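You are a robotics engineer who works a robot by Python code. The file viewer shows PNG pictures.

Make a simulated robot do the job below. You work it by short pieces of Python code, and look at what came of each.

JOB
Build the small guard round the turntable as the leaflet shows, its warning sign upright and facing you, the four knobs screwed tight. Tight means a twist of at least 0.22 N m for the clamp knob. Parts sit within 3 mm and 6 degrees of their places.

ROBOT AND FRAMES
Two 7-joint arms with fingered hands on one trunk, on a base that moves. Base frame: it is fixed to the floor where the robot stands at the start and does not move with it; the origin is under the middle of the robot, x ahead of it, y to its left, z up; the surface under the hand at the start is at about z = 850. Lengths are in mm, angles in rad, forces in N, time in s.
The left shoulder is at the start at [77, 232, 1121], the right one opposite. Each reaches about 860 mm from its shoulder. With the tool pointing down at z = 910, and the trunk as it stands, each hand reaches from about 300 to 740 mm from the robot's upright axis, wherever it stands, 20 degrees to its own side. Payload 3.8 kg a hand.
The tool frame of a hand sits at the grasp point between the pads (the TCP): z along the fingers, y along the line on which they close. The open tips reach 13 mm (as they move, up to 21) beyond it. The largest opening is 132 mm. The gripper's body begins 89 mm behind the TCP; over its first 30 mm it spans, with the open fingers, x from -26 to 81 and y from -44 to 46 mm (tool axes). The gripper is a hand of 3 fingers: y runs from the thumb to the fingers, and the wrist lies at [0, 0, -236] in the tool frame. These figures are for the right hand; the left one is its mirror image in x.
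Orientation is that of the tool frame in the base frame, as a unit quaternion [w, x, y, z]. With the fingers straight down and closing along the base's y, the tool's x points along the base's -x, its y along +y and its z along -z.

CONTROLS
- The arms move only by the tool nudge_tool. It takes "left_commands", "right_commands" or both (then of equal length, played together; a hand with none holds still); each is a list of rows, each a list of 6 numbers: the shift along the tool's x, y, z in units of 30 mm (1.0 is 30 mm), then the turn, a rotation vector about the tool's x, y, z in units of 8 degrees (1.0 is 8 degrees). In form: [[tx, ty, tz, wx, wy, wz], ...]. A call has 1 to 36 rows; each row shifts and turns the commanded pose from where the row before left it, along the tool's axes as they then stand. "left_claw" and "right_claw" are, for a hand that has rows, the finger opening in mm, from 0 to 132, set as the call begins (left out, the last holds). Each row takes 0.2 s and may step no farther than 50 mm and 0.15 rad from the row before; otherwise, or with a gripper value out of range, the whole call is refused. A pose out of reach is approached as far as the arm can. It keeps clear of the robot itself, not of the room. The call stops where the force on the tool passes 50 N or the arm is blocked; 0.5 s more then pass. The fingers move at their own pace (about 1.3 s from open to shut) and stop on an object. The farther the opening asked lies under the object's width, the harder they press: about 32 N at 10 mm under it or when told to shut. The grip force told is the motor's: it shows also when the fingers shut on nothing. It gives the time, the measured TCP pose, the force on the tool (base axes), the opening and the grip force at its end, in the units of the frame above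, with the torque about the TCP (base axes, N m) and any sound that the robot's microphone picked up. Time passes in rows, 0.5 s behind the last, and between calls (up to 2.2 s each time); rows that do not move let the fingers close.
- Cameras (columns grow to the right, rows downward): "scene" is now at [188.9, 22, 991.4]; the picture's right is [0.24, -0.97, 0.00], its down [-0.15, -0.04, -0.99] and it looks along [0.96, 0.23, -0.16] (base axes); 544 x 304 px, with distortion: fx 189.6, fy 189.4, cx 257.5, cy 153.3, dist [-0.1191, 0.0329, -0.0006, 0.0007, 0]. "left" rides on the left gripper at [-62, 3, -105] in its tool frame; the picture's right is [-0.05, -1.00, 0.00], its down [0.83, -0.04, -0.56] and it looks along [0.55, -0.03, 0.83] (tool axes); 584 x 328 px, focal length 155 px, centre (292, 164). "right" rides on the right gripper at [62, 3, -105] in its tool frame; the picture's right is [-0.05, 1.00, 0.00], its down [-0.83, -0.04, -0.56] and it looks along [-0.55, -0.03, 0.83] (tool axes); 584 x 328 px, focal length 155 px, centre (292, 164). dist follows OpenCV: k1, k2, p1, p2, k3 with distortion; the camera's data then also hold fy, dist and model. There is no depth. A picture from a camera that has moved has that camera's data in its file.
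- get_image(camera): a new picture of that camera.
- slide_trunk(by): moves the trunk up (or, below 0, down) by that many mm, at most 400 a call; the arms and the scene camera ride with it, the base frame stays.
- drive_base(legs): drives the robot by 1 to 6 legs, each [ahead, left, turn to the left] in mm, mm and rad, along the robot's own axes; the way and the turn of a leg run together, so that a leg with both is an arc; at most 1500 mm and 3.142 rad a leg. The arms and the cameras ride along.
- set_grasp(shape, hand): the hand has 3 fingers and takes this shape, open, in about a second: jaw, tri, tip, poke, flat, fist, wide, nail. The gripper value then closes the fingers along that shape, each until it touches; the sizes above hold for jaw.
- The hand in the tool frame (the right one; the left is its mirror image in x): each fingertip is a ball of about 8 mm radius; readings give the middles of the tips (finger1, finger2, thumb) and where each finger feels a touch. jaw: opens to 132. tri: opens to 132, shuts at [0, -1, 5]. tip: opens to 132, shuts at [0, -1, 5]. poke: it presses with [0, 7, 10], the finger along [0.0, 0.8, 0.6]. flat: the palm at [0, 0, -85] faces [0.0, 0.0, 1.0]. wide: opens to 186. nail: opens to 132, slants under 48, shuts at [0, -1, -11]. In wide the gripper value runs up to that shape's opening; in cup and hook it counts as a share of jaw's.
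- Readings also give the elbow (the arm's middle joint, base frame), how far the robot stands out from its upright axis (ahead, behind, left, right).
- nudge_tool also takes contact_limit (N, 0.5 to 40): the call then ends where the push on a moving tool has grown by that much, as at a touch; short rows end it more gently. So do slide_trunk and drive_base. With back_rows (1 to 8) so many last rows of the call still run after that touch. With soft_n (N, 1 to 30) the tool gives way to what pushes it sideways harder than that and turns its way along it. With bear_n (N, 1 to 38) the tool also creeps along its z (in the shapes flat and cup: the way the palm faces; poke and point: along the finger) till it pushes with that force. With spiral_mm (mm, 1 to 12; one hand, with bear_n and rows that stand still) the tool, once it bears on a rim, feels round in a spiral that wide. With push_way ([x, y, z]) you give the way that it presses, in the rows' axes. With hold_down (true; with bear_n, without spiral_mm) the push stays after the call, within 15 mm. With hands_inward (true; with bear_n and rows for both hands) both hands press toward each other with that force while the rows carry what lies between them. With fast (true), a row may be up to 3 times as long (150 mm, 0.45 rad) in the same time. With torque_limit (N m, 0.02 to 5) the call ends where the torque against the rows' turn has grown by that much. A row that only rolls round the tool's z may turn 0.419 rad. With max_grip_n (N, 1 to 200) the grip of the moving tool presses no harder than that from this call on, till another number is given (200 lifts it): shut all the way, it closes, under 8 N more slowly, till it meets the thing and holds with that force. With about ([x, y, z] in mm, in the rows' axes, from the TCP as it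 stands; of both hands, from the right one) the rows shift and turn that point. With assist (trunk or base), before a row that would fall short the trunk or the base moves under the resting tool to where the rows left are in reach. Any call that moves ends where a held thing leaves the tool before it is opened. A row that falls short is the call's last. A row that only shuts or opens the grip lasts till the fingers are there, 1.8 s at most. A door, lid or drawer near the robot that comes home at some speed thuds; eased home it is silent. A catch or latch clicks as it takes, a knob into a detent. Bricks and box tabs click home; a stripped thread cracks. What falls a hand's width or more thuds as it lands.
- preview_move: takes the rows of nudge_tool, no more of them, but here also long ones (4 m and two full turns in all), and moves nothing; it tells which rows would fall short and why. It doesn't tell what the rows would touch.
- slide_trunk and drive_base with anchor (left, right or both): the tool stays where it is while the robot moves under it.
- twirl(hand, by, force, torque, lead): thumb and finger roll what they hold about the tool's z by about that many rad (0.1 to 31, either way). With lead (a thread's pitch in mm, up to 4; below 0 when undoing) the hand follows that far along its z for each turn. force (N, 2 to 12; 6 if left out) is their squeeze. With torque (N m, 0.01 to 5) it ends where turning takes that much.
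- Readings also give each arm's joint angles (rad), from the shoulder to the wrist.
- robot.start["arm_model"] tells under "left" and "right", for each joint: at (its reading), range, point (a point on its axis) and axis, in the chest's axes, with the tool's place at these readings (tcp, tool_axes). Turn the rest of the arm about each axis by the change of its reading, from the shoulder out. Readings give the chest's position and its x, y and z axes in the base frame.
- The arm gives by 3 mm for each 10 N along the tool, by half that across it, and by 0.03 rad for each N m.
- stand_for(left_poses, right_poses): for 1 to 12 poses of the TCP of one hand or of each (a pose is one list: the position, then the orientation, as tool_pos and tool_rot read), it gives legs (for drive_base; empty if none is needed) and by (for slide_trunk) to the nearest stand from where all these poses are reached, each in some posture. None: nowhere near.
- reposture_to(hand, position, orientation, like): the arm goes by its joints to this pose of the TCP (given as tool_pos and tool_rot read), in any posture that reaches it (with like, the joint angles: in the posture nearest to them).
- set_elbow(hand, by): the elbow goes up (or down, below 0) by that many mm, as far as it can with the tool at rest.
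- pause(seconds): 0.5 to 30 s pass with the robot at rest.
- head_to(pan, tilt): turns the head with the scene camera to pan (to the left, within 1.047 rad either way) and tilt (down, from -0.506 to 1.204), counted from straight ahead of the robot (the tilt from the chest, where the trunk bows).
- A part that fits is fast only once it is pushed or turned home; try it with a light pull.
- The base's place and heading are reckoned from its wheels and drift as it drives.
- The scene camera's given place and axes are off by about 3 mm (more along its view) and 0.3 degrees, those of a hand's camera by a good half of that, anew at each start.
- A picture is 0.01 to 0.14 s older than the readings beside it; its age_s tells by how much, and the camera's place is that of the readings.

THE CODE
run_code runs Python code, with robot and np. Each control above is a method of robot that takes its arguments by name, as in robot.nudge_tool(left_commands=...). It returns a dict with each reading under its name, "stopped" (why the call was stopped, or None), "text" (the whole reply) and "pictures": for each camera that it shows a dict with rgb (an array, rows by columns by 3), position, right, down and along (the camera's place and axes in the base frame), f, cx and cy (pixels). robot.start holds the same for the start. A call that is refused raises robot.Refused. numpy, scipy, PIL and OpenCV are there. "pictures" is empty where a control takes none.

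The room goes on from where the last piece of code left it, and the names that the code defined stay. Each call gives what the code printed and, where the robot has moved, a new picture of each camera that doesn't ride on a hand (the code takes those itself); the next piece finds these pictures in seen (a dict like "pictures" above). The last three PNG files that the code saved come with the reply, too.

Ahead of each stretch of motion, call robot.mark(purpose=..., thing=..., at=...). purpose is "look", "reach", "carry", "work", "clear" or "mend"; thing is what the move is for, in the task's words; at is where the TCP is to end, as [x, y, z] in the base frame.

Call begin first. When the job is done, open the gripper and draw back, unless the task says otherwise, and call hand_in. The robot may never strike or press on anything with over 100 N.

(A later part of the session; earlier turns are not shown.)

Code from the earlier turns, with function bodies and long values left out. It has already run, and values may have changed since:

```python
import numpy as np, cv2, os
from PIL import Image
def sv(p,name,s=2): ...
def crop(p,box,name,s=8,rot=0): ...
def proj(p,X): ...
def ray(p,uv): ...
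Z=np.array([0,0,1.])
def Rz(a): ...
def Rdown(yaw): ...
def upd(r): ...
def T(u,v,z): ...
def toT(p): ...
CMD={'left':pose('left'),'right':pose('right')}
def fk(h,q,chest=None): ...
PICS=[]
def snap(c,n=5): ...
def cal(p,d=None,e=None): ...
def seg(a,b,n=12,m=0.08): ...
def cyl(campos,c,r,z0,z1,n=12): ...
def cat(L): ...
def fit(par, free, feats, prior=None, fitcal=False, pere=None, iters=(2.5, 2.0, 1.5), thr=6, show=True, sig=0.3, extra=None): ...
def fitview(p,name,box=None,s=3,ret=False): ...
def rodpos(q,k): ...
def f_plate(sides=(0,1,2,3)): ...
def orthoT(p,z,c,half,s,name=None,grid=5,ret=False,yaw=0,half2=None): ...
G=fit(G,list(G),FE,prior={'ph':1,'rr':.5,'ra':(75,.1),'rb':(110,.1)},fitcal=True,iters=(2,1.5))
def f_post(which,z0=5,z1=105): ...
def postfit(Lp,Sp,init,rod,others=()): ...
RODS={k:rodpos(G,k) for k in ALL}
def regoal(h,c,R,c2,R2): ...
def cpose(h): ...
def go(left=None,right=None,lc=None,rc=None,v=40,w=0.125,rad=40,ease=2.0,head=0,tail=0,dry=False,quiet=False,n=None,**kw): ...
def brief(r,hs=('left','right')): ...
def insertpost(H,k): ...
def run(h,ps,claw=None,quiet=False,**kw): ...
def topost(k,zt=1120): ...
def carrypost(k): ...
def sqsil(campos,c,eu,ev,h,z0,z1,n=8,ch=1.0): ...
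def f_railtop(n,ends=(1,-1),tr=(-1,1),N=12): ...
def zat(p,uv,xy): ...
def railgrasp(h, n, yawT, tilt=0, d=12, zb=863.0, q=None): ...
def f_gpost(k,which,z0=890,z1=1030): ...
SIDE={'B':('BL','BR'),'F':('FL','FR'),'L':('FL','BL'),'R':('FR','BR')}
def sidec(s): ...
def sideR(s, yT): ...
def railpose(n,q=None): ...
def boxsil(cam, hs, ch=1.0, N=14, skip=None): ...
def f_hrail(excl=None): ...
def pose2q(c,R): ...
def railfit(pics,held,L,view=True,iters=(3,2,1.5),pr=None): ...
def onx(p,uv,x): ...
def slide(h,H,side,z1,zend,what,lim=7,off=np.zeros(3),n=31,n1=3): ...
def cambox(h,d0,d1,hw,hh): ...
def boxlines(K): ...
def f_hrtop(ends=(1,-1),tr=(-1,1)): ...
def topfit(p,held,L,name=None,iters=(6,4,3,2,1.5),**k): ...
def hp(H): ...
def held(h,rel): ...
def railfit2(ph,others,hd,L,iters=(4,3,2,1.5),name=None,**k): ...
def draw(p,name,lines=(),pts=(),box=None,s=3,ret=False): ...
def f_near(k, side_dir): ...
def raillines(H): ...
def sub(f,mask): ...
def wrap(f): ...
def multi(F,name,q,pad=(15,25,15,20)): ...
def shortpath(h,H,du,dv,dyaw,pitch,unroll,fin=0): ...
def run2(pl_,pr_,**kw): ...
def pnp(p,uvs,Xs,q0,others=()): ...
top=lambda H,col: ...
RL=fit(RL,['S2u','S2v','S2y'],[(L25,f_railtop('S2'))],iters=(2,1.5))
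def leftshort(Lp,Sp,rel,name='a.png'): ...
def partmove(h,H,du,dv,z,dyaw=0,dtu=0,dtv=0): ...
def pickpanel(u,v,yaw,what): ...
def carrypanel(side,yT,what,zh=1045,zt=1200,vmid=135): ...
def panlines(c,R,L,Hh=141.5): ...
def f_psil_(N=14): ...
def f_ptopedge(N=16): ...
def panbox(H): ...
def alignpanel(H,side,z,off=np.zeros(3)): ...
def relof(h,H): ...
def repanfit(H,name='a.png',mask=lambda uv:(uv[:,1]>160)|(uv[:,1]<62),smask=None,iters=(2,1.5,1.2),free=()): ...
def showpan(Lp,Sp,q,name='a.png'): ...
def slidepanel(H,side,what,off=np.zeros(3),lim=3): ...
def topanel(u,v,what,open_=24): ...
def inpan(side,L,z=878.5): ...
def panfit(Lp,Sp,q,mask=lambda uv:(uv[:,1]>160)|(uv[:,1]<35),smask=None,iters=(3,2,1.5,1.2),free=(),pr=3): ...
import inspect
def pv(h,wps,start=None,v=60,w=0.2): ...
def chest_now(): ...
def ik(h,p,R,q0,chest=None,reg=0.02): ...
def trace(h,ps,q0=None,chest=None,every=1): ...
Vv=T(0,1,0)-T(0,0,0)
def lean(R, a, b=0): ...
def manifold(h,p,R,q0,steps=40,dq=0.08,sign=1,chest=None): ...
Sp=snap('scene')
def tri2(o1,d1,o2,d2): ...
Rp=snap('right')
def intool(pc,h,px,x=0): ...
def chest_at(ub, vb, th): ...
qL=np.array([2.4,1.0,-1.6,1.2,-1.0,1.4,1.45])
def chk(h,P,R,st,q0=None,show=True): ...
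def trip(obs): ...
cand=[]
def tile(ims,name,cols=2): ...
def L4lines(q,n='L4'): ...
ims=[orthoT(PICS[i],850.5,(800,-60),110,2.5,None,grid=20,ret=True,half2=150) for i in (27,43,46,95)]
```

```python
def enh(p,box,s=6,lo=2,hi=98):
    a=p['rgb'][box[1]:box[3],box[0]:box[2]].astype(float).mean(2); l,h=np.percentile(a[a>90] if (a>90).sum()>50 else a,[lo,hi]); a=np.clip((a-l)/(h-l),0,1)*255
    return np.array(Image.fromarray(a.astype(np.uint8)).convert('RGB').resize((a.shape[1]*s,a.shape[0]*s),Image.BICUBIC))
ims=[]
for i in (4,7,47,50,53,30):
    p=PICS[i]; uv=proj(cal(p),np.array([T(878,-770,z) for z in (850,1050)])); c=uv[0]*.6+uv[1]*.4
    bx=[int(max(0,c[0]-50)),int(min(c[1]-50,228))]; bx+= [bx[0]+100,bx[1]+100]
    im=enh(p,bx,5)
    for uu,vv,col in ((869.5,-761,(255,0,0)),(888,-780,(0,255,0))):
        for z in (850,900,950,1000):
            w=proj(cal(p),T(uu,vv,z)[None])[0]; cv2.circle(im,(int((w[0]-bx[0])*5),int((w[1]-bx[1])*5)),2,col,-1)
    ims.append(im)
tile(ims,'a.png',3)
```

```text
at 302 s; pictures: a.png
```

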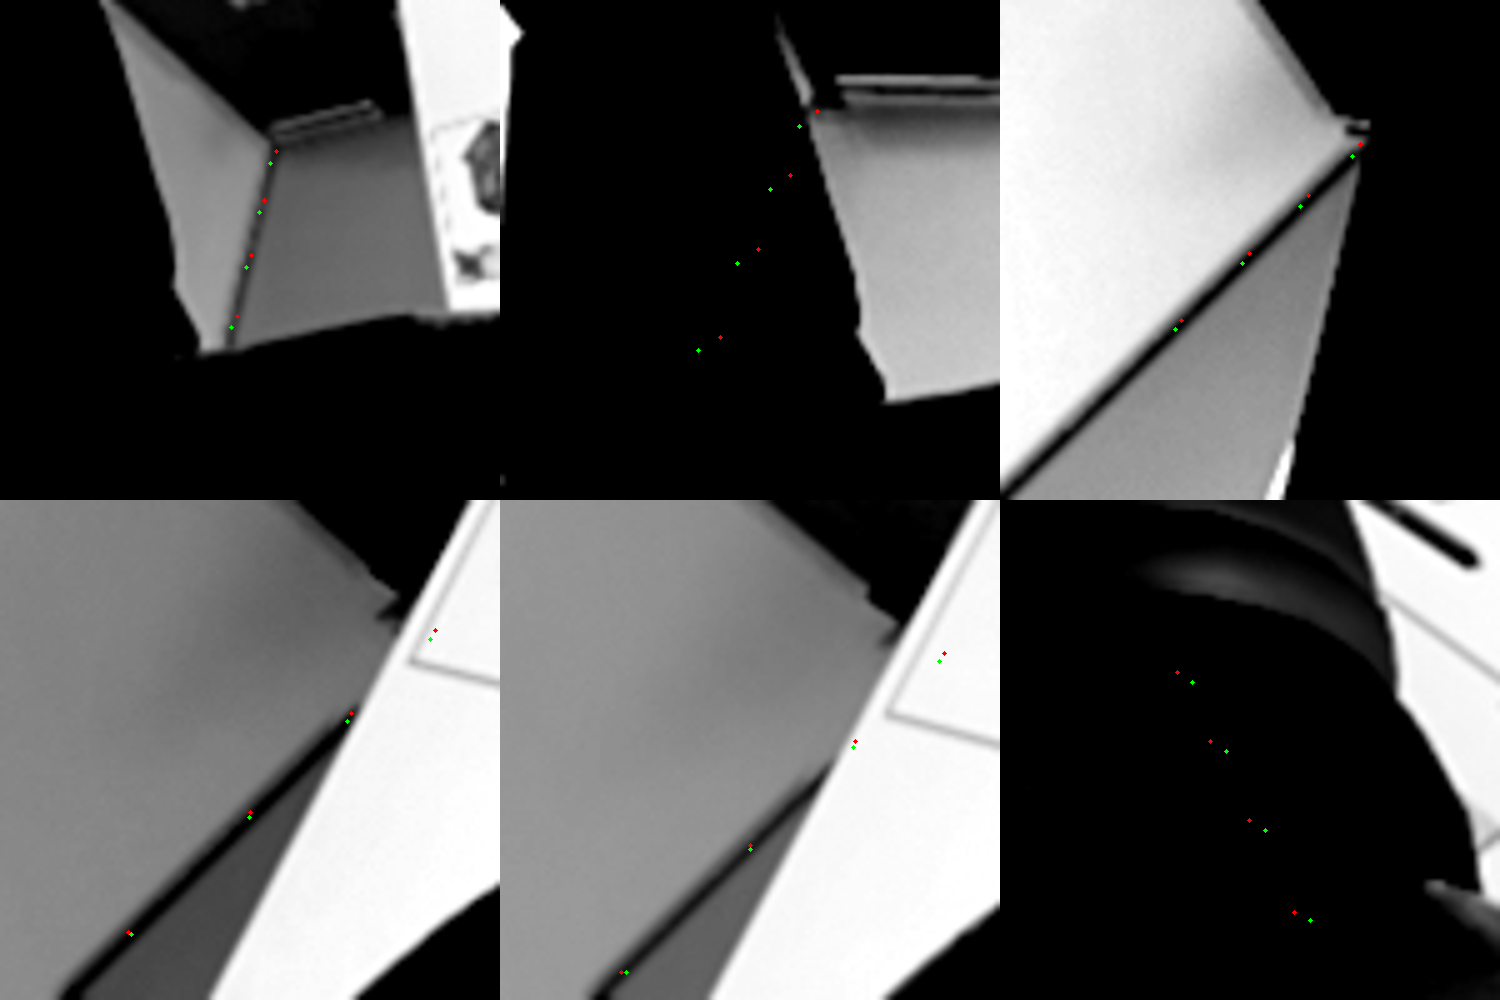

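```python
ims=[]
for i in (4,7,47,102):
    im=orthoT(PICS[i],0,(0,-780),200,2,None,grid=None,ret=True,half2=120).astype(float); im=np.clip(im*2.2,0,255).astype(np.uint8)
    for v in range(-880,-670,20): cv2.putText(im,str(-v),(int((120-(v+780))*2)-12,12),0,0.35,(255,255,0),1); cv2.line(im,(int((120-(v+780))*2),15),(int((120-(v+780))*2),30),(255,0,255),1)
    ims.append(im); print(i,toT(PICS[i]['position']).round(0))
tile(ims,'a.png',4)
# corner triangulation from dark line
def darkline(p,zs,uv0=(880,-772)):
    pc=cal(p); g=p['rgb'].astype(np.float32).mean(2); out=[]
    o=toT(pc['position']); d=np.array([uv0[0]-o[0],uv0[1]-o[1]]); a0=np.arctan2(d[1],d[0]); r=np.hypot(*d)
    an=a0+np.linspace(-0.03,0.03,121); prof=np.zeros(len(an))
    for z in zs:
        uv=proj(pc,np.array([T(o[0]+r*np.cos(a),o[1]+r*np.sin(a),z) for a in an]))-.5
        prof+=cv2.remap(g,uv[None,:,0].astype(np.float32),uv[None,:,1].astype(np.float32),cv2.INTER_CUBIC)[0]
    prof/=len(zs); gr=np.gradient(prof); return o,an,prof
import matplotlib
```

```text
4 [ 223. -222. 1297.]
7 [ 351. -490. 1205.]
47 [ 371. -177. 1166.]
102 [ 321. -390. 1224.]
Traceback (most recent call last):
  File "code115", line 17, in <module>
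    import matplotlib
ModuleNotFoundError: No module named 'matplotlib'
at 302 s; pictures: a.png
```

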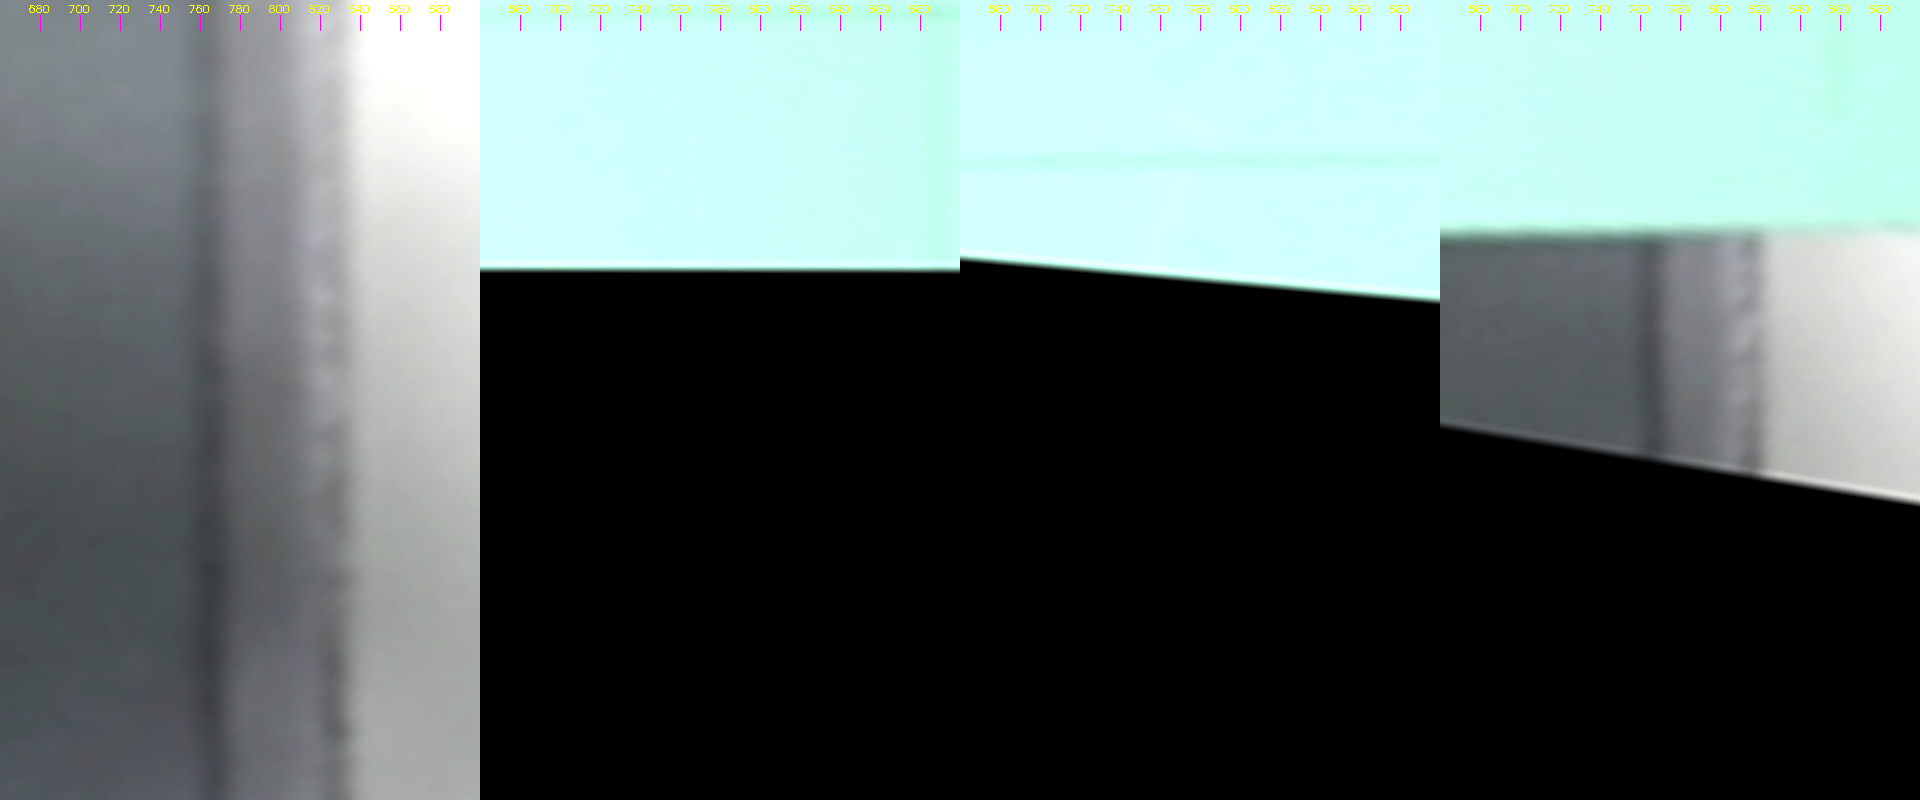

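```python
idx=[i for i,p in enumerate(PICS) if p['cam']=='scene'][-16:]
print([(i,toT(PICS[i]['position']).round(0).tolist()) for i in idx])
Sb=PICS[100] if PICS[100]['cam']=='scene' else PICS[101]
qq=[2.407,0.993,-1.695,1.66,-1.025,1.442,1.45]
ch=(np.array([33.2,-0.4,1101.3]),np.array([[0.9149,0,-0.4037],[0,1,0],[0.4037,0,0.9149]]).T)
a,Ra,pts=fk('left',qq,ch); print(toT(a).round(0),[toT(x).round(0).tolist() for x in pts])
pc=cal(Sb); lines=[]
e=(pts[3]-pts[5]); Lf=np.linalg.norm(e); e/=Lf
for rr,col in ((0,(255,0,0)),(30,(0,255,0)),(40,(255,255,0)),(50,(255,0,255))):
    P=[]
    for s_ in np.linspace(0,280,8):
        c=pts[5]+e*s_; n=np.cross(e,c-pc['position']); n/=np.linalg.norm(n); n*=-np.sign(n[2]); P.append(c+n*rr)
    lines.append((np.array(P),col))
draw(pc,'a.png',lines,pts=[(proj(pc,np.array([pts[5]+e*s_+Z*-40 for s_ in (0,50,100,150,200,250)])),(0,255,255))],box=(40,0,330,120),s=5)
```

```text
[(83, [183.0, -42.0, 1000.0]), (85, [183.0, -42.0, 1001.0]), (88, [183.0, -42.0, 1000.0]), (90, [183.0, -42.0, 1000.0]), (93, [183.0, -42.0, 1002.0]), (96, [183.0, -42.0, 1001.0]), (98, [183.0, -42.0, 1002.0]), (100, [183.0, -42.0, 1001.0]), (104, [183.0, -42.0, 1001.0]), (106, [183.0, -42.0, 1000.0]), (108, [183.0, -42.0, 1001.0]), (111, [183.0, -42.0, 1002.0]), (113, [183.0, -42.0, 1002.0]), (115, [183.0, -42.0, 1002.0]), (116, [183.0, -42.0, 1001.0]), (119, [183.0, -42.0, 1001.0])]
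[ 488.  -94. 1009.] [[111.0, 143.0, 1093.0], [156.0, 188.0, 1119.0], [241.0, 201.0, 1164.0], [444.0, 202.0, 1266.0], [481.0, 110.0, 1268.0], [504.0, -90.0, 1244.0], [500.0, -91.0, 1190.0]]
at 302 s; pictures: a.png
```

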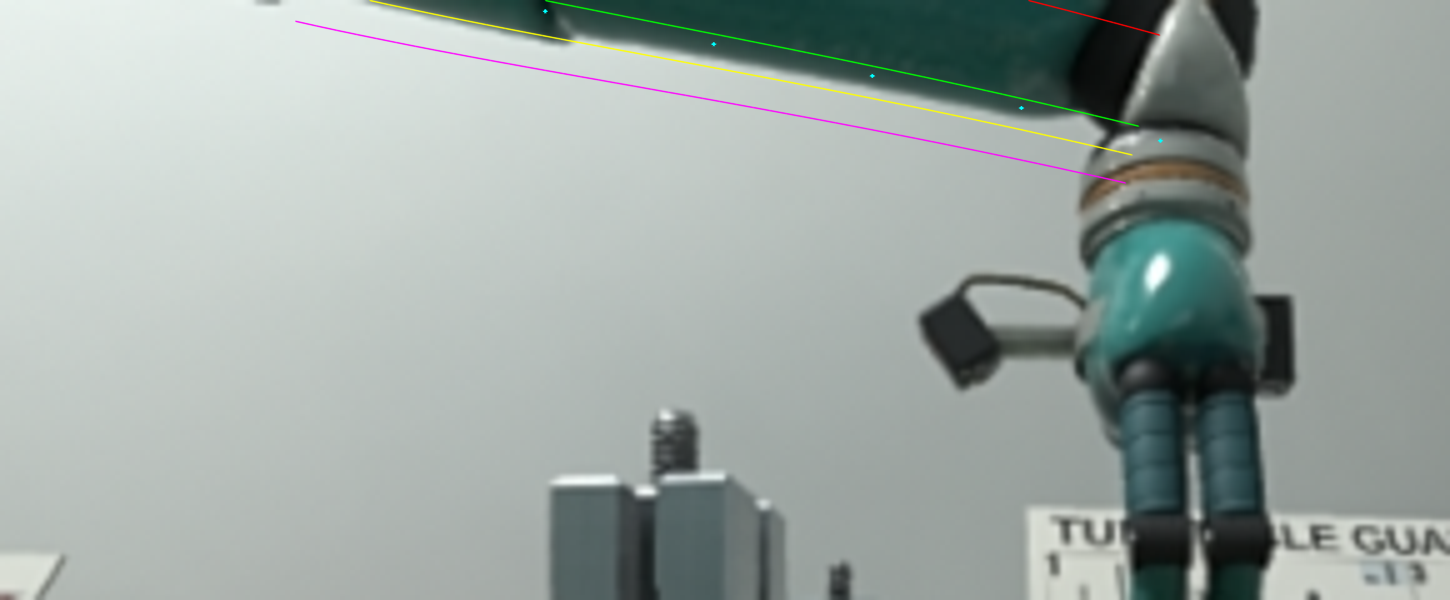

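```python
RL.update(L4u=818.4,L4v=-99.3,L4y=87.6)
LEAF=np.vstack([np.linspace(T(552,-48,851),T(700,-44,1117),40),np.linspace(T(700,-44,1117),T(717,-475,1117),80),np.linspace(T(717,-475,1117),T(569,-475,851),40)])
def segd(P,a,b):
    t=np.clip((P-a)@(b-a)/((b-a)@(b-a)),0,1); return np.linalg.norm(P-(a+t[:,None]*(b-a)),axis=1).min()
def armclear(pts,P=None):
    P=LEAF if P is None else P
    return min(segd(P,pts[5],pts[4])-42,segd(P,pts[4],pts[3])-50,segd(P,pts[5],pts[6])-35)
def sweep(h,P,R,st,q0,Pts=None):
    ch=chest_at(*st); q,e,_=chk(h,P,R,st,q0,show=False)
    if e>1: return 'short %.0f'%e
    M=manifold(h,P,R,q,steps=7,dq=0.25,sign=-1,chest=ch)[::-1][:-1]+manifold(h,P,R,q,steps=7,dq=0.25,sign=1,chest=ch)
    return 'j4 %.2f '%q[3]+' '.join('%d:%d'%(el[2],armclear(fk(h,qq,ch)[2],Pts)) for qq,el,_,_ in M)
def L4grip(d,a,b,zb=862.8,flip=True):
    y=RL['L4y']; Rb=Rdown(21.2+y-(180 if flip else 0)); Rr=Rz(y-90)
    R=Rr@lean(Rr.T@Rb,a,b); c=T(RL['L4u'],RL['L4v'],zb)+Rr@Vv*d
    return c-R[:,2]*4.3+R[:,1]*0.3,R
for st in [(70,-27,-21.2),(75,40,-30),(65,60,-42)]:
    print(st)
    for d,a,b in [(0,-5,0),(20,-5,10),(20,-5,15),(30,-5,15),(20,-8,15),(10,-5,20),(35,-5,10)]:
        P,R=L4grip(d,a,b); print('  ',d,a,b,sweep('left',P,R,st,qL))
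```

```text
(70, -27, -21.2)
   0 -5 0 short 2
   20 -5 10 j4 0.67 1058:29 1069:30 1081:30 1093:29 1105:28 1118:27 1129:25 1140:23 1150:20 1158:17 1165:14 1170:10
   20 -5 15 j4 0.74 1048:46 1060:47 1073:47 1087:46 1101:46 1115:44 1128:43 1140:41 1152:38 1161:36 1169:32 1176:29
   30 -5 15 j4 0.77 1046:54 1059:54 1073:54 1087:54 1102:53 1116:52 1130:51 1142:49 1154:47 1164:44 1173:41 1179:37
   20 -8 15 j4 0.87 1039:43 1055:43 1071:43 1087:43 1104:42 1120:41 1136:39 1150:37 1163:35 1174:32 1184:29 1192:26
   10 -5 20 j4 0.77 1040:55 1053:56 1066:56 1080:56 1095:55 1109:54 1123:52 1136:50 1148:48 1158:45 1167:42 1174:38
   35 -5 10 j4 0.72 1054:41 1066:41 1079:41 1093:41 1106:40 1120:39 1133:37 1144:35 1155:33 1164:30 1172:27 1178:23
(75, 40, -30)
   0 -5 0 j4 0.50 1077:-7 1085:-7 1093:-8 1101:-9 1109:-11 1118:-13 1125:-15 1132:-18 1138:-20 1143:-22 1147:-24
   20 -5 10 j4 0.84 1049:41 1064:41 1079:41 1095:40 1111:39 1127:38 1142:36 1155:34 1168:32 1178:29 1187:26 1194:22
   20 -5 15 j4 0.91 1040:55 1057:56 1074:55 1091:55 1108:54 1124:53 1140:52 1155:50 1168:48 1180:45 1190:42 1198:39
   30 -5 15 j4 0.94 1039:62 1056:62 1074:62 1091:62 1109:61 1126:60 1142:59 1157:57 1171:55 1183:53 1193:50 1201:47
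   20 -8 15 j4 1.01 1037:49 1055:49 1074:49 1093:48 1112:47 1130:47 1147:45 1163:44 1177:42 1190:39 1201:37 1209:34
   10 -5 20 j4 0.94 1033:63 1049:64 1067:64 1084:63 1102:62 1119:61 1135:60 1150:58 1164:56 1176:54 1187:51 1195:48
   35 -5 10 j4 0.89 1047:51 1063:51 1079:51 1096:50 1113:50 1129:49 1145:47 1159:45 1172:43 1183:40 1193:37
(65, 60, -42)
   0 -5 0 j4 0.87 1060:12 1076:11 1092:9 1108:7 1123:5 1138:3 1153:1 1166:0 1178:-1 1188:-3 1196:-4
   20 -5 10 j4 1.07 1052:47 1072:47 1090:46 1109:45 1126:44 1143:43 1159:41 1174:40 1188:37 1201:35 1212:32
   20 -5 15 j4 1.12 1049:59 1069:59 1089:59 1107:58 1125:57 1141:56 1157:55 1172:53 1187:52 1200:49 1211:47
   30 -5 15 j4 1.15 1051:65 1071:65 1091:64 1109:64 1126:63 1143:62 1159:61 1174:60 1188:58 1201:56 1213:54
   20 -8 15 j4 1.20 1051:51 1072:51 1093:50 1112:50 1130:49 1147:48 1163:47 1179:46 1193:44 1207:42 1219:40
   10 -5 20 j4 1.14 1045:66 1065:66 1084:66 1103:65 1120:65 1137:64 1153:63 1168:61 1182:59 1195:57 1207:55
   35 -5 10 j4 1.11 1054:55 1074:55 1093:55 1111:54 1129:53 1146:52 1161:51 1177:49 1191:47 1204:45 1215:42
at 302 s; pictures: none, as the robot has not moved
```

```python
p,R=CMD['left']
Rpre=Rdown(30)
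wl=[(p+Z*(1085-p[2]),R,25),(T(470,50,1090),Rdown(70),40),(T(600,75,1075),Rpre)]
ok=go(left=wl,dry=True)
if ok:
    P4,R4g=L4grip(20,-6,13)
    robot.mark(purpose="reach",thing="long top rail (behind the leaflet)",at=P4.tolist())
    r=go(left=wl,lc=46,head=2)
    Sp=snap('scene'); Lp=snap('left'); Rp=snap('right'); PRE=(Sp,Lp,Rp)
    sv(Sp,'a.png'); sv(Lp,'b.png')
```

```text
16 rows: every row is in reach
 left at [ 601.2   74.2 1075.6]  (goal-at [-1.2  0.8 -0.6], rot [0.34 0.08 0.27])
  t=307.2 left F=[-0.2 -0.2  0.4] M=[-0.02 -0.02  0.  ] w=45.3 g=0.1 q=[2.25, 1.33, -1.44, 1.48, -1.22, 1.78, -0.38] elb=[ 431.  311. 1240.]
at 307 s; pictures: scene, a.png, b.png
```

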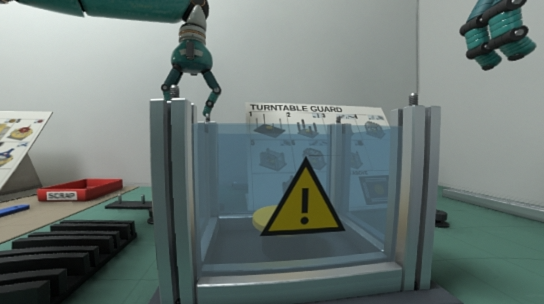

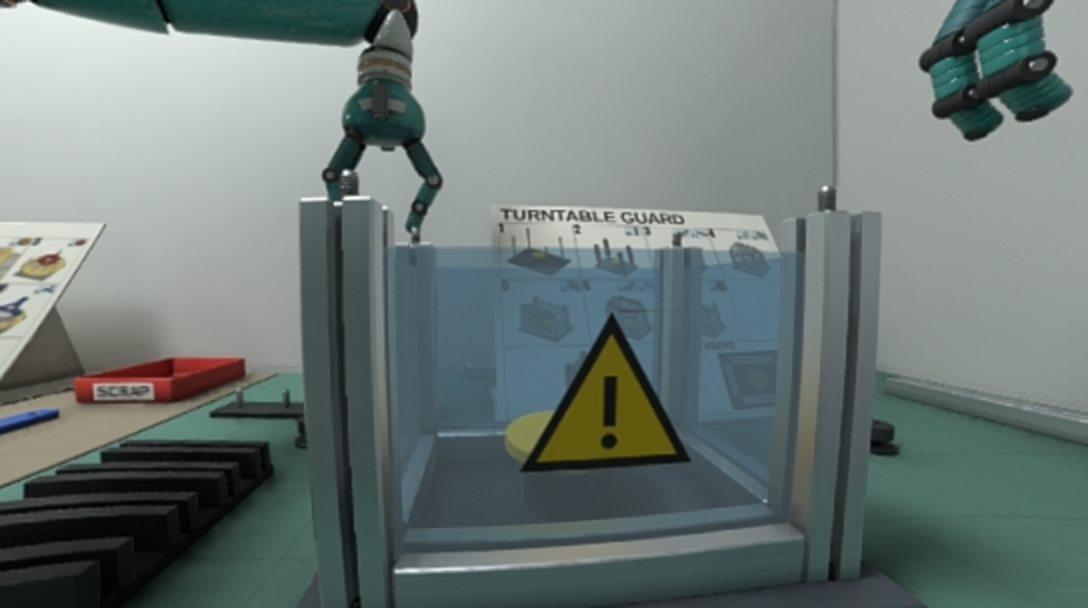

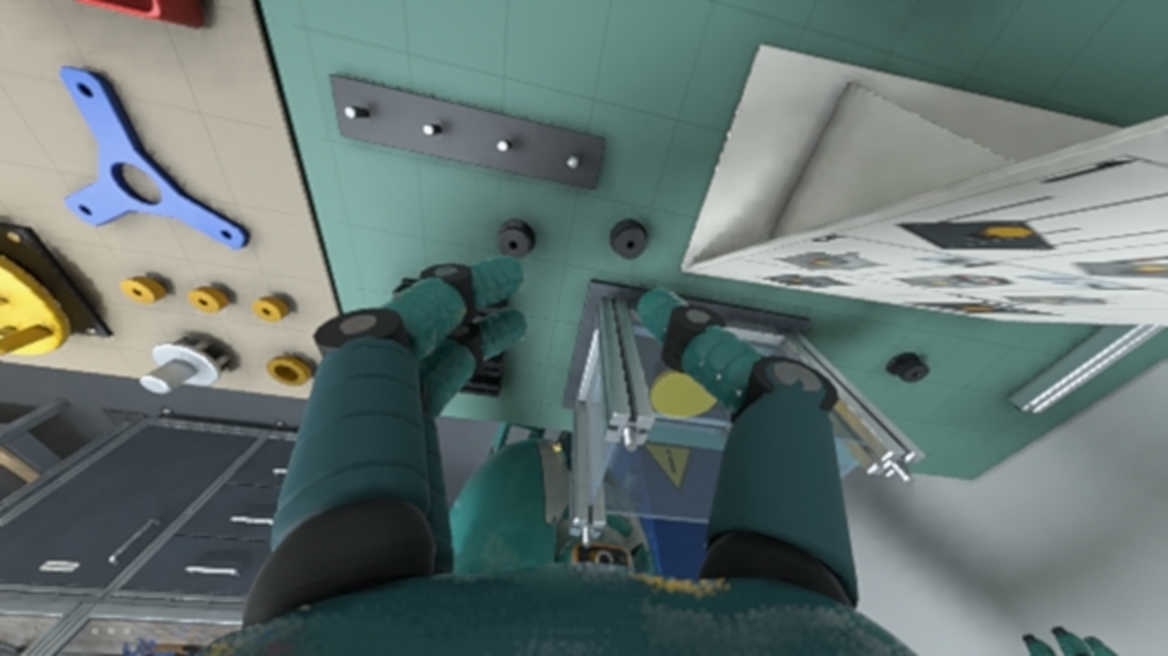

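```python
def gq(q):
    d=dict(q)
    for k in RODS:
        c=toT(rodpos(q,k)); d[k+'u'],d[k+'v'],d[k+'y'],d[k+'z']=c[0],c[1],q['yaw'],q['pz']
    return d
def f_G(items):
    # items: list of (post, kind, z0, z1)
    def f(q,p):
        d=gq(q); L=[]
        for k,kind,z0,z1 in items:
            if kind=='rod': L+=cyl(p['position'],rodpos(q,k),q['rr'],z0,z1,5)
            else: L.append(f_gpost(k,(kind,),z0,z1)(d,p))
        return cat(L)
    return f
G0=dict(G,pz=1036.5)
Sp,Lp,Rp=PRE
FS=f_G([('FL','sil',900,1030),('FR','sil',900,1030),('FL','rod',1040,1047),('FR','rod',1040,1047),('FL','rim',0,0),('FR','rim',0,0),('BL','rod',1039,1047)])
FLf=f_G([('BL','top',0,0),('BR','top',0,0),('FL','top',0,0),('BL','sil',900,1030),('BR','sil',930,1030)])
FRf=f_G([('FR','top',0,0),('FR','sil',900,1030)])
for nm,F in (('scene',[(Sp,FS)]),('left',[(Lp,FLf),(Lp,f_plate())]),('right',[(Rp,FRf),(Rp,f_plate())])):
    q=fit(G0,['u','v','yaw','pz'],F,prior={'u':3,'v':3,'yaw':1,'pz':1},iters=(2,1.5,1.2),thr=4)
    fitview(F[0][0],{'scene':'a','left':'b','right':'c'}[nm]+'.png',{'scene':(120,60,470,304),'left':(260,120,480,300),'right':(350,0,584,200)}[nm],4)
def toppanel(p,side,z0=1019.7,tr=0.85):
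    def f(q,pp):
        a,b=RODS[SIDE[side][0]],RODS[SIDE[side][1]]; e=(b-a)/np.linalg.norm(b-a)
        return seg(a+e*25+Z*q['z1'],b-e*25+Z*q['z2'],16,0)
    return fit({'z1':z0,'z2':z0},['z1','z2'],[(p,f)],iters=(3,2),thr=2)
toppanel(Sp,'F');
```

```text
u=413.78(0.12) v=-93.59(0.06) yaw=0.33(0.10) pz=1037.22(0.07)
med|res|px [(83, 0.24)]
u=413.91(0.23) v=-94.18(0.21) yaw=0.34(0.07) pz=1036.24(0.19)
med|res|px [(99, 0.31), (15, 0.53)]
u=414.37(0.10) v=-91.07(0.23) yaw=0.22(0.06) pz=1034.41(0.27)
med|res|px [(42, 0.51), (36, 0.18)]
z1=1019.70(0.14) z2=1019.47(0.17)
med|res|px [(16, 0.19)]
at 307 s; pictures: a.png, b.png, c.png
```

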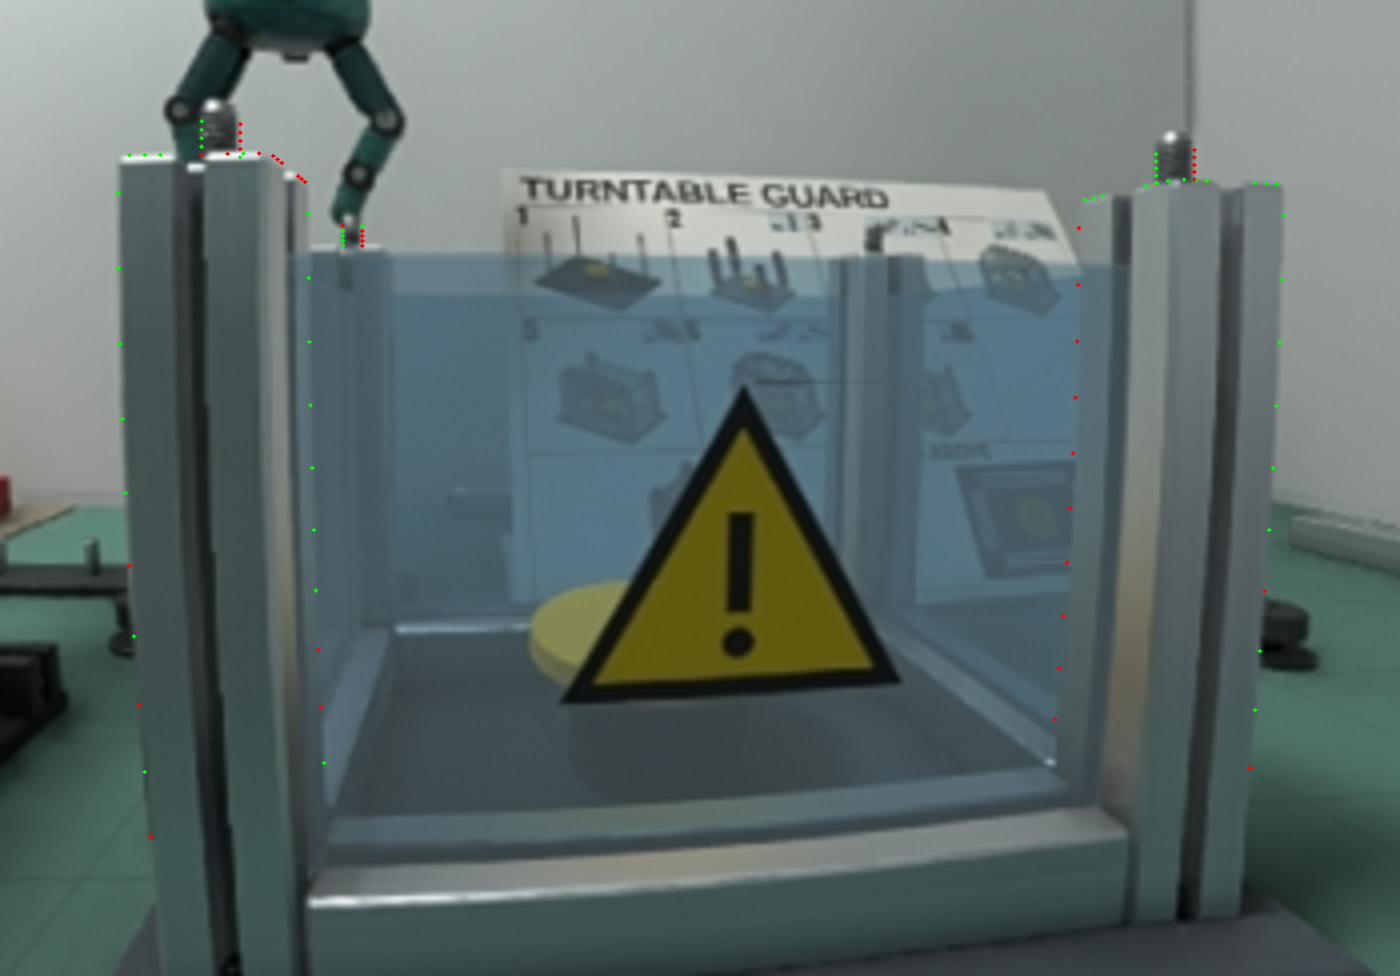

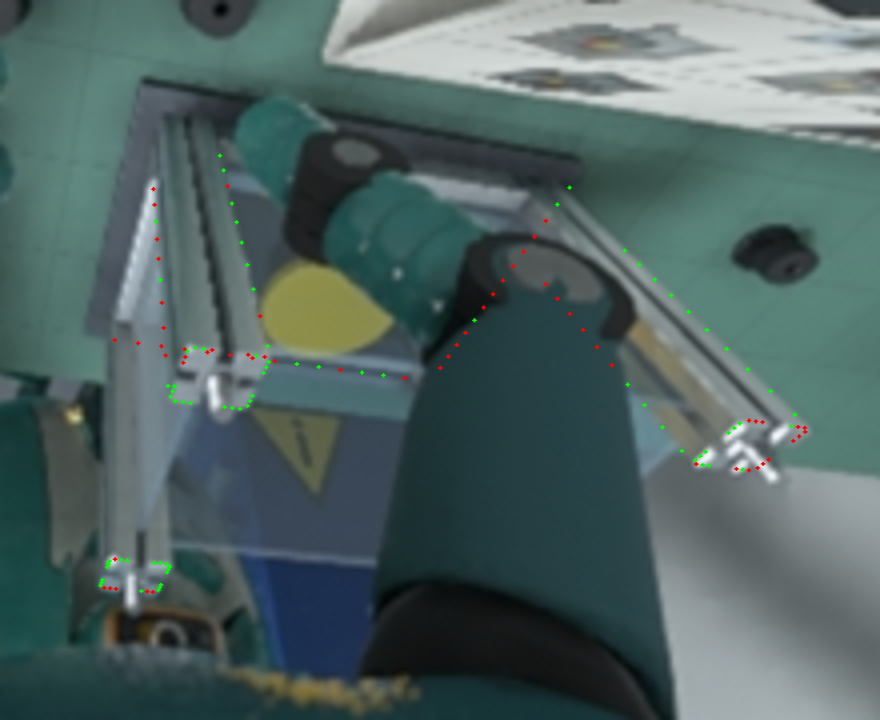

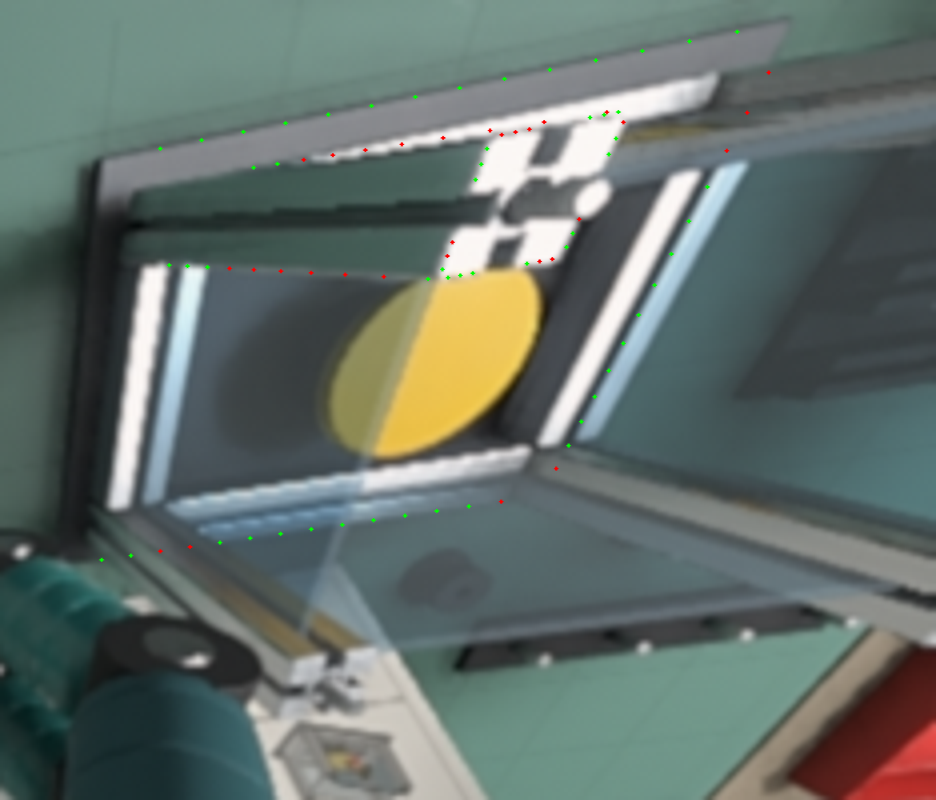

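```python
robot.mark(purpose="reach",thing="long top rail (behind the leaflet)",at=P4.tolist())
r=upd(robot.slide_trunk(by=60)); print(r['text'])
```

```text
clock: 308.5
left_tool_pos: [535.4, 284.8, 1132.1]
left_tool_rot: [0.0, -0.259, 0.966, 0.0]
left_ft_force: [0.7, -0.1, 1.4]
left_ft_torque: [0.0, -0.01, 0.03]
left_gripper_width: 45.3
left_grip_force: 0.0
left_shape: jaw
left_fingertips: [[-12.1, 29.8, 4.3], [11.9, 31.3, 5.2], [-0.4, -31.5, 4.0]]
left_joint angles: [1.819, 1.138, -1.068, 1.318, -1.419, 1.925, -0.414]
left_elbow: [292.3, 428.1, 1261.5]
right_tool_pos: [501.2, -236.2, 1175.5]
right_tool_rot: [-0.002, -0.129, 0.992, 0.0]
right_ft_force: [-0.2, -0.9, -0.3]
right_ft_torque: [0.0, -0.02, -0.03]
right_gripper_width: 37.0
right_grip_force: 0.0
right_shape: jaw
right_fingertips: [[11.9, 25.8, 4.9], [-12.4, 25.5, 5.4], [0.1, -28.2, 3.7]]
right_joint angles: [1.901, 1.1, -1.019, 1.41, 1.803, -2.011, -1.007]
right_elbow: [299.8, -409.1, 1280.4]
trunk travel left (down, up): [-460.0, 22.0]
robot x, y, heading: [-0.1, 0.6, -0.0]
stands out: [615.0, 280.0, 496.0, 484.0]
chest position: [2.6, 0.6, 1165.0]
chest axes: [[0.9752, 0.0, -0.2214], [0.0, 1.0, -0.0002], [0.2214, 0.0002, 0.9752]]
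head pan, tilt: [0.302, 0.051]
at 309 s; pictures: scene
```

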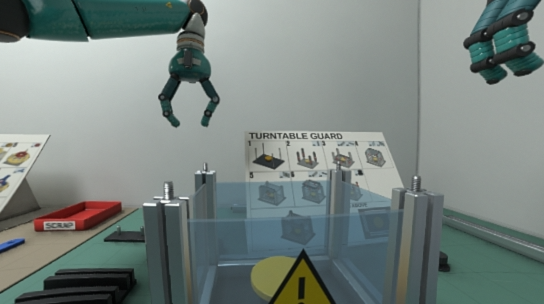

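```python
ch0=(np.array([33.2,-0.4,1101.3]),np.array([[0.9149,0,-0.4037],[0,1,0],[0.4037,0,0.9149]]).T); ch1=chest_now()
for nm,P in [('138',T(148,-88,917)),('corner',T(133,1,847)),('gold',T(104,25,782)),('sil',T(160,-36,880)),('cam',T(183,-42,1001.3))]:
    print(nm,P.round(0),(ch1[0]+ch1[1]@ch0[1].T@(P-ch0[0])).round(0))
Sp=snap('scene'); print(Sp['position'],Sp['along'])
CH=(np.array([2.6,0,1165.]),ch1[1].copy())
def chest_at(ub,vb,th):
    Rb=Rz(21.2+th); return (T(ub,vb,0)+Rb@CH[0], Rb@CH[1])
qL=np.array([1.7,1.0,-1.4,1.0,-1.3,1.4,-2.])
for dx in (100,110,120,130):
    st=(dx*np.cos(np.radians(21.2)),-dx*np.sin(np.radians(21.2)),-21.2); print(dx,np.round(st))
    for d,a,b in [(20,-6,13),(20,-8,15)]:
        P,R=L4grip(d,a,b); print('  ',d,a,b,sweep('left',P,R,st,qL))
for st in [(100,-10,-30),(90,0,-35)]:
    print(st); P,R=L4grip(20,-6,13); print('  ',sweep('left',P,R,st,qL))
```

```text
138 [170. -29. 917.] [ 172.  -28. 1010.]
corner [124.  49. 847.] [140.  50. 933.]
gold [ 88.  61. 782.] [117.  62. 862.]
sil [162.  24. 880.] [172.  25. 972.]
cam [ 186.   27. 1001.] [ 172.   28. 1096.]
[ 195.8   27.3 1082.2] [ 0.9537  0.2962 -0.0521]
100 [ 93. -36. -21.]
   20 -6 13 j4 0.58 1086:27 1093:29 1101:31 1111:31 1121:31 1131:31 1142:31 1152:30 1161:28 1170:27 1177:25 1183:22 1188:19
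   20 -8 15 j4 0.72 1069:34 1078:36 1089:37 1102:38 1115:38 1129:37 1142:37 1156:36 1168:34 1179:33 1189:31 1197:28 1203:25
110 [103. -40. -21.]
   20 -6 13 j4 0.72 1070:32 1080:34 1092:35 1104:36 1118:36 1131:36 1145:35 1158:34 1171:33 1182:31 1191:29 1200:26 1206:24
   20 -8 15 j4 0.83 1057:38 1069:39 1082:40 1097:41 1113:41 1129:40 1145:40 1161:39 1175:37 1188:35 1199:33 1209:31 1217:28
120 [112. -43. -21.]
   20 -6 13 j4 0.83 1059:36 1071:38 1085:39 1100:39 1116:40 1132:39 1148:39 1163:38 1178:36 1191:35 1202:32 1212:30 1220:27
   20 -8 15 j4 0.92 1048:40 1062:42 1077:42 1094:43 1112:43 1130:42 1148:42 1165:41 1181:39 1196:38 1208:36 1219:33 1228:31
130 [121. -47. -21.]
   20 -6 13 j4 0.93 1050:39 1064:41 1080:42 1097:42 1115:42 1133:42 1151:41 1168:40 1184:39 1199:37 1211:35 1222:33 1231:30
   20 -8 15 j4 1.01 1040:42 1056:44 1073:44 1092:45 1112:45 1132:44 1151:44 1169:43 1187:41 1202:40 1216:38 1228:35 1237:33
(100, -10, -30)
   j4 0.95 1051:42 1066:43 1082:44 1100:45 1118:45 1137:44 1154:44 1171:43 1187:41 1201:40 1214:38 1225:35 1234:33
(90, 0, -35)
   j4 1.01 1050:44 1067:45 1084:46 1103:46 1122:46 1141:45 1159:45 1176:44 1192:42 1206:41 1219:39 1230:37 1239:34
at 309 s; pictures: none, as the robot has not moved
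```

```python
ims=[orthoT(PICS[i],z,(120,50),150,2,None,grid=50,ret=True,half2=220) for i in (107,75) for z in (770,850)]
tile(ims,'a.png')
Lp=snap('left'); crop(Lp,(190,170,370,310),'b.png',6)
```

```text
at 309 s; pictures: a.png, b.png
```

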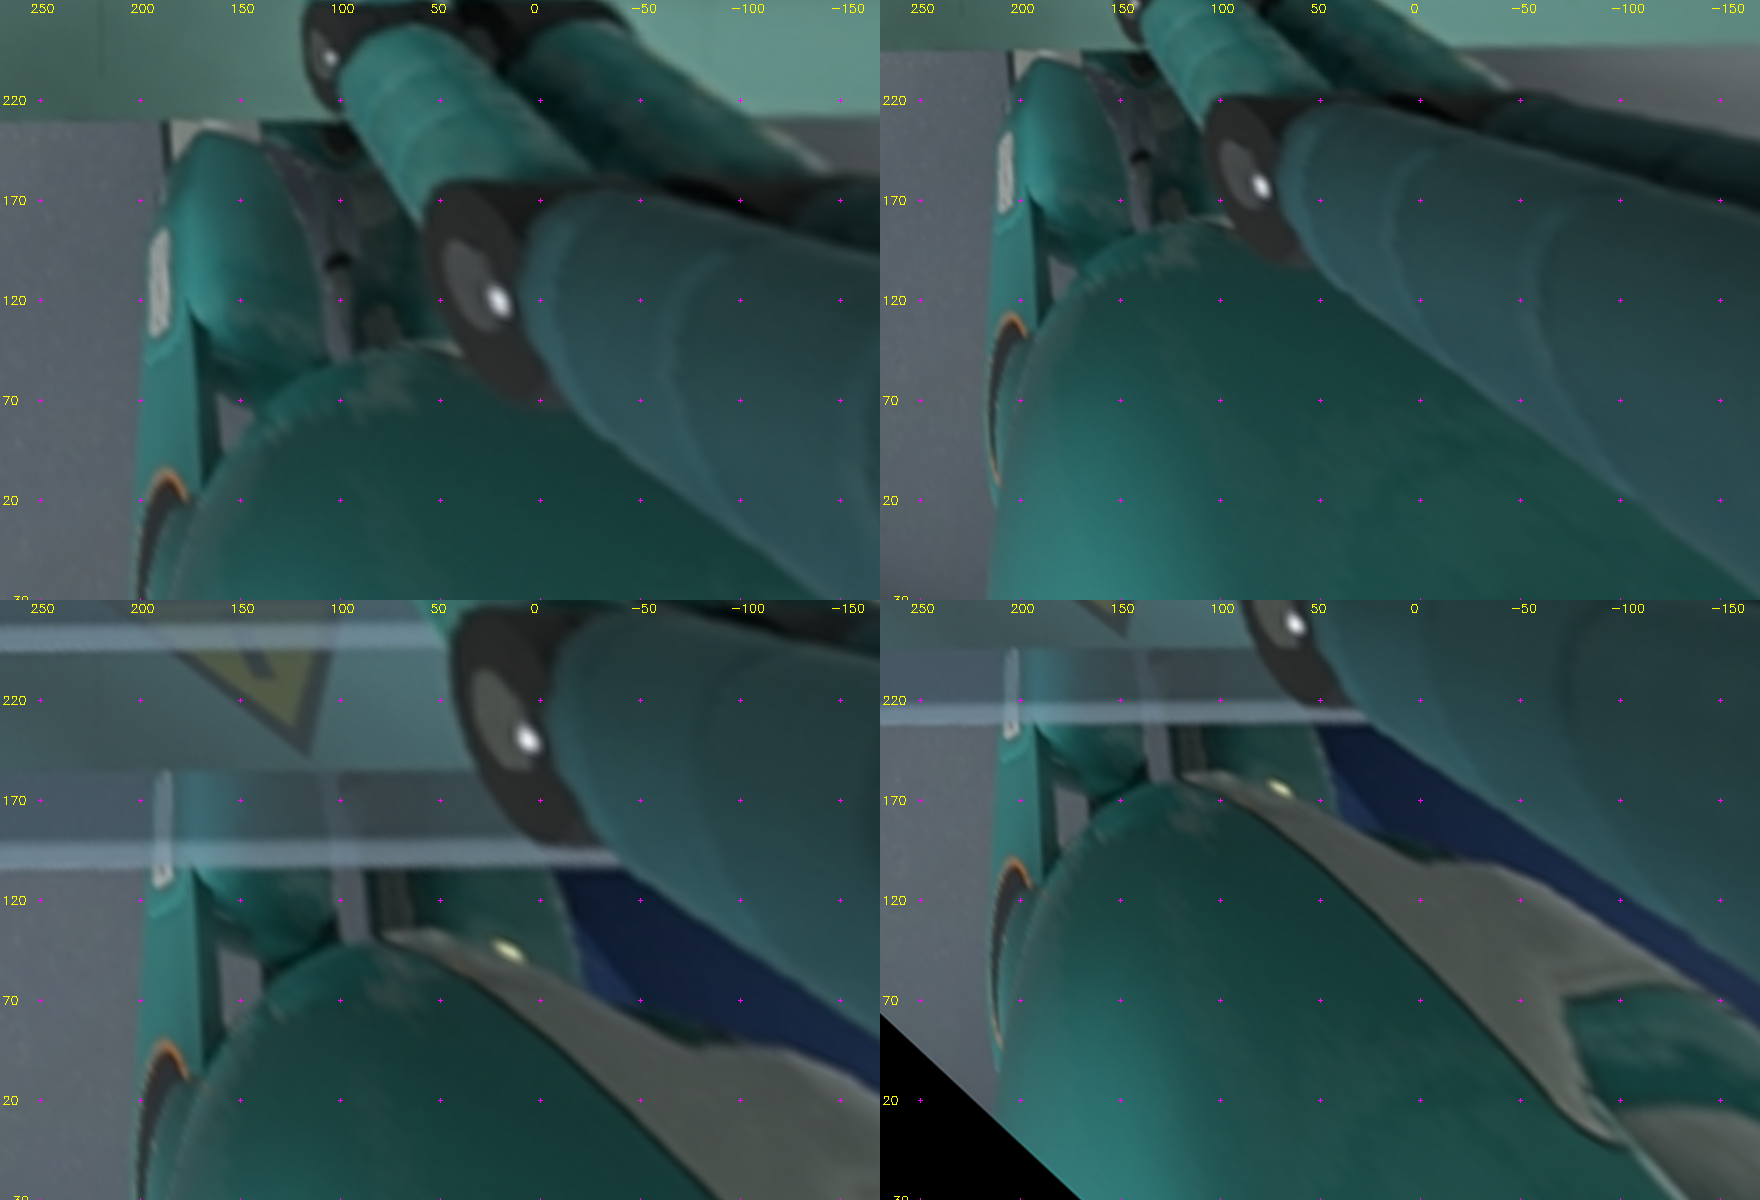

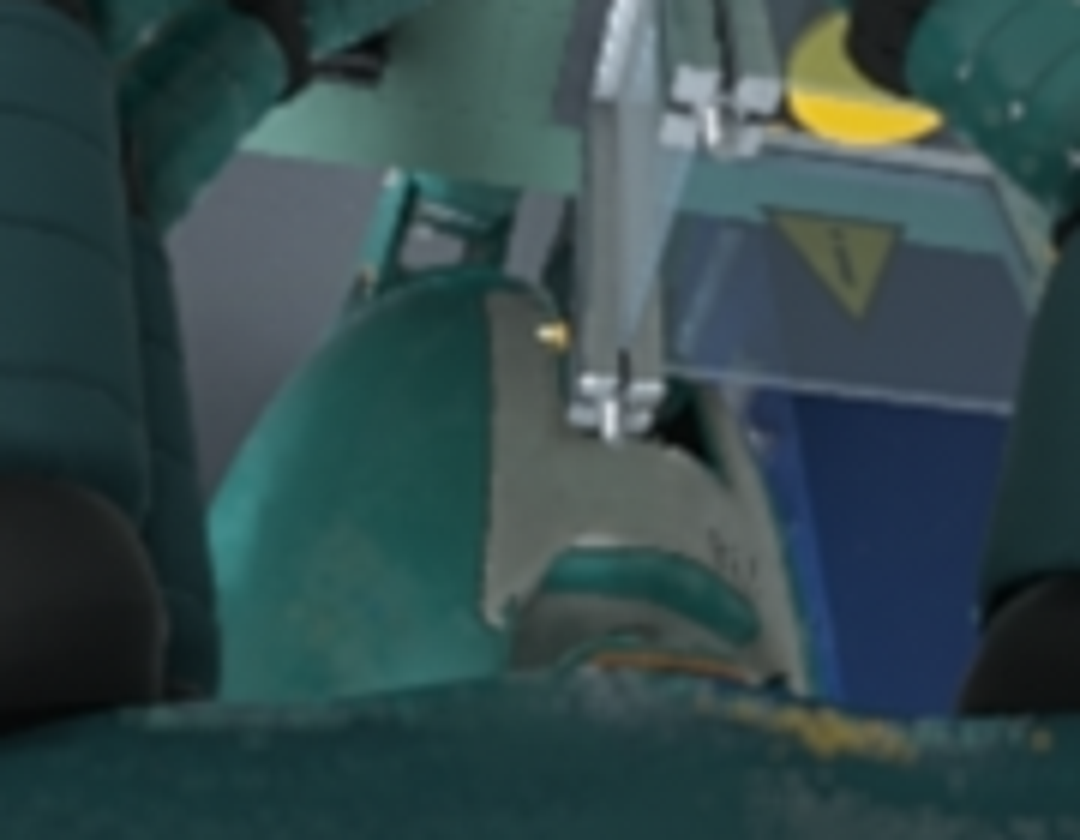

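```python
r=upd(robot.drive_base(legs=[[112,0,0]])); print(r['text'])
Sp=snap('scene'); Lp=snap('left'); Rp=snap('right')
sv(Sp,'a.png'); sv(Lp,'b.png'); sv(Rp,'c.png')
```

```text
clock: 310.3
left_tool_pos: [645.0, 284.6, 1136.0]
left_tool_rot: [0.003, -0.259, 0.966, 0.0]
left_ft_force: [0.0, 0.5, 0.5]
left_ft_torque: [0.0, -0.02, 0.0]
left_gripper_width: 45.3
left_grip_force: 0.0
left_shape: jaw
left_fingertips: [[-12.1, 29.8, 4.3], [11.9, 31.3, 5.2], [-0.4, -31.5, 4.0]]
left_joint angles: [1.822, 1.14, -1.068, 1.321, -1.419, 1.925, -0.41]
left_elbow: [404.7, 428.7, 1263.3]
right_tool_pos: [611.0, -235.4, 1179.6]
right_tool_rot: [0.002, -0.13, 0.991, -0.001]
right_ft_force: [-0.6, 0.1, -0.1]
right_ft_torque: [0.0, -0.01, 0.0]
right_gripper_width: 37.0
right_grip_force: 0.2
right_shape: jaw
right_fingertips: [[11.9, 25.8, 4.9], [-12.4, 25.5, 5.4], [0.1, -28.2, 3.7]]
right_joint angles: [1.902, 1.1, -1.019, 1.412, 1.803, -2.009, -1.005]
right_elbow: [410.2, -414.7, 1282.3]
trunk travel left (down, up): [-461.0, 21.0]
robot x, y, heading: [112.6, 1.0, -0.002]
stands out: [611.0, 280.0, 496.0, 484.0]
chest position: [112.8, 0.6, 1164.8]
chest axes: [[0.9759, 0.0006, -0.2181], [-0.0006, 1.0, 0.0], [0.2181, 0.0001, 0.9759]]
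head pan, tilt: [0.302, 0.051]
at 310 s; pictures: scene, a.png, b.png, c.png
```

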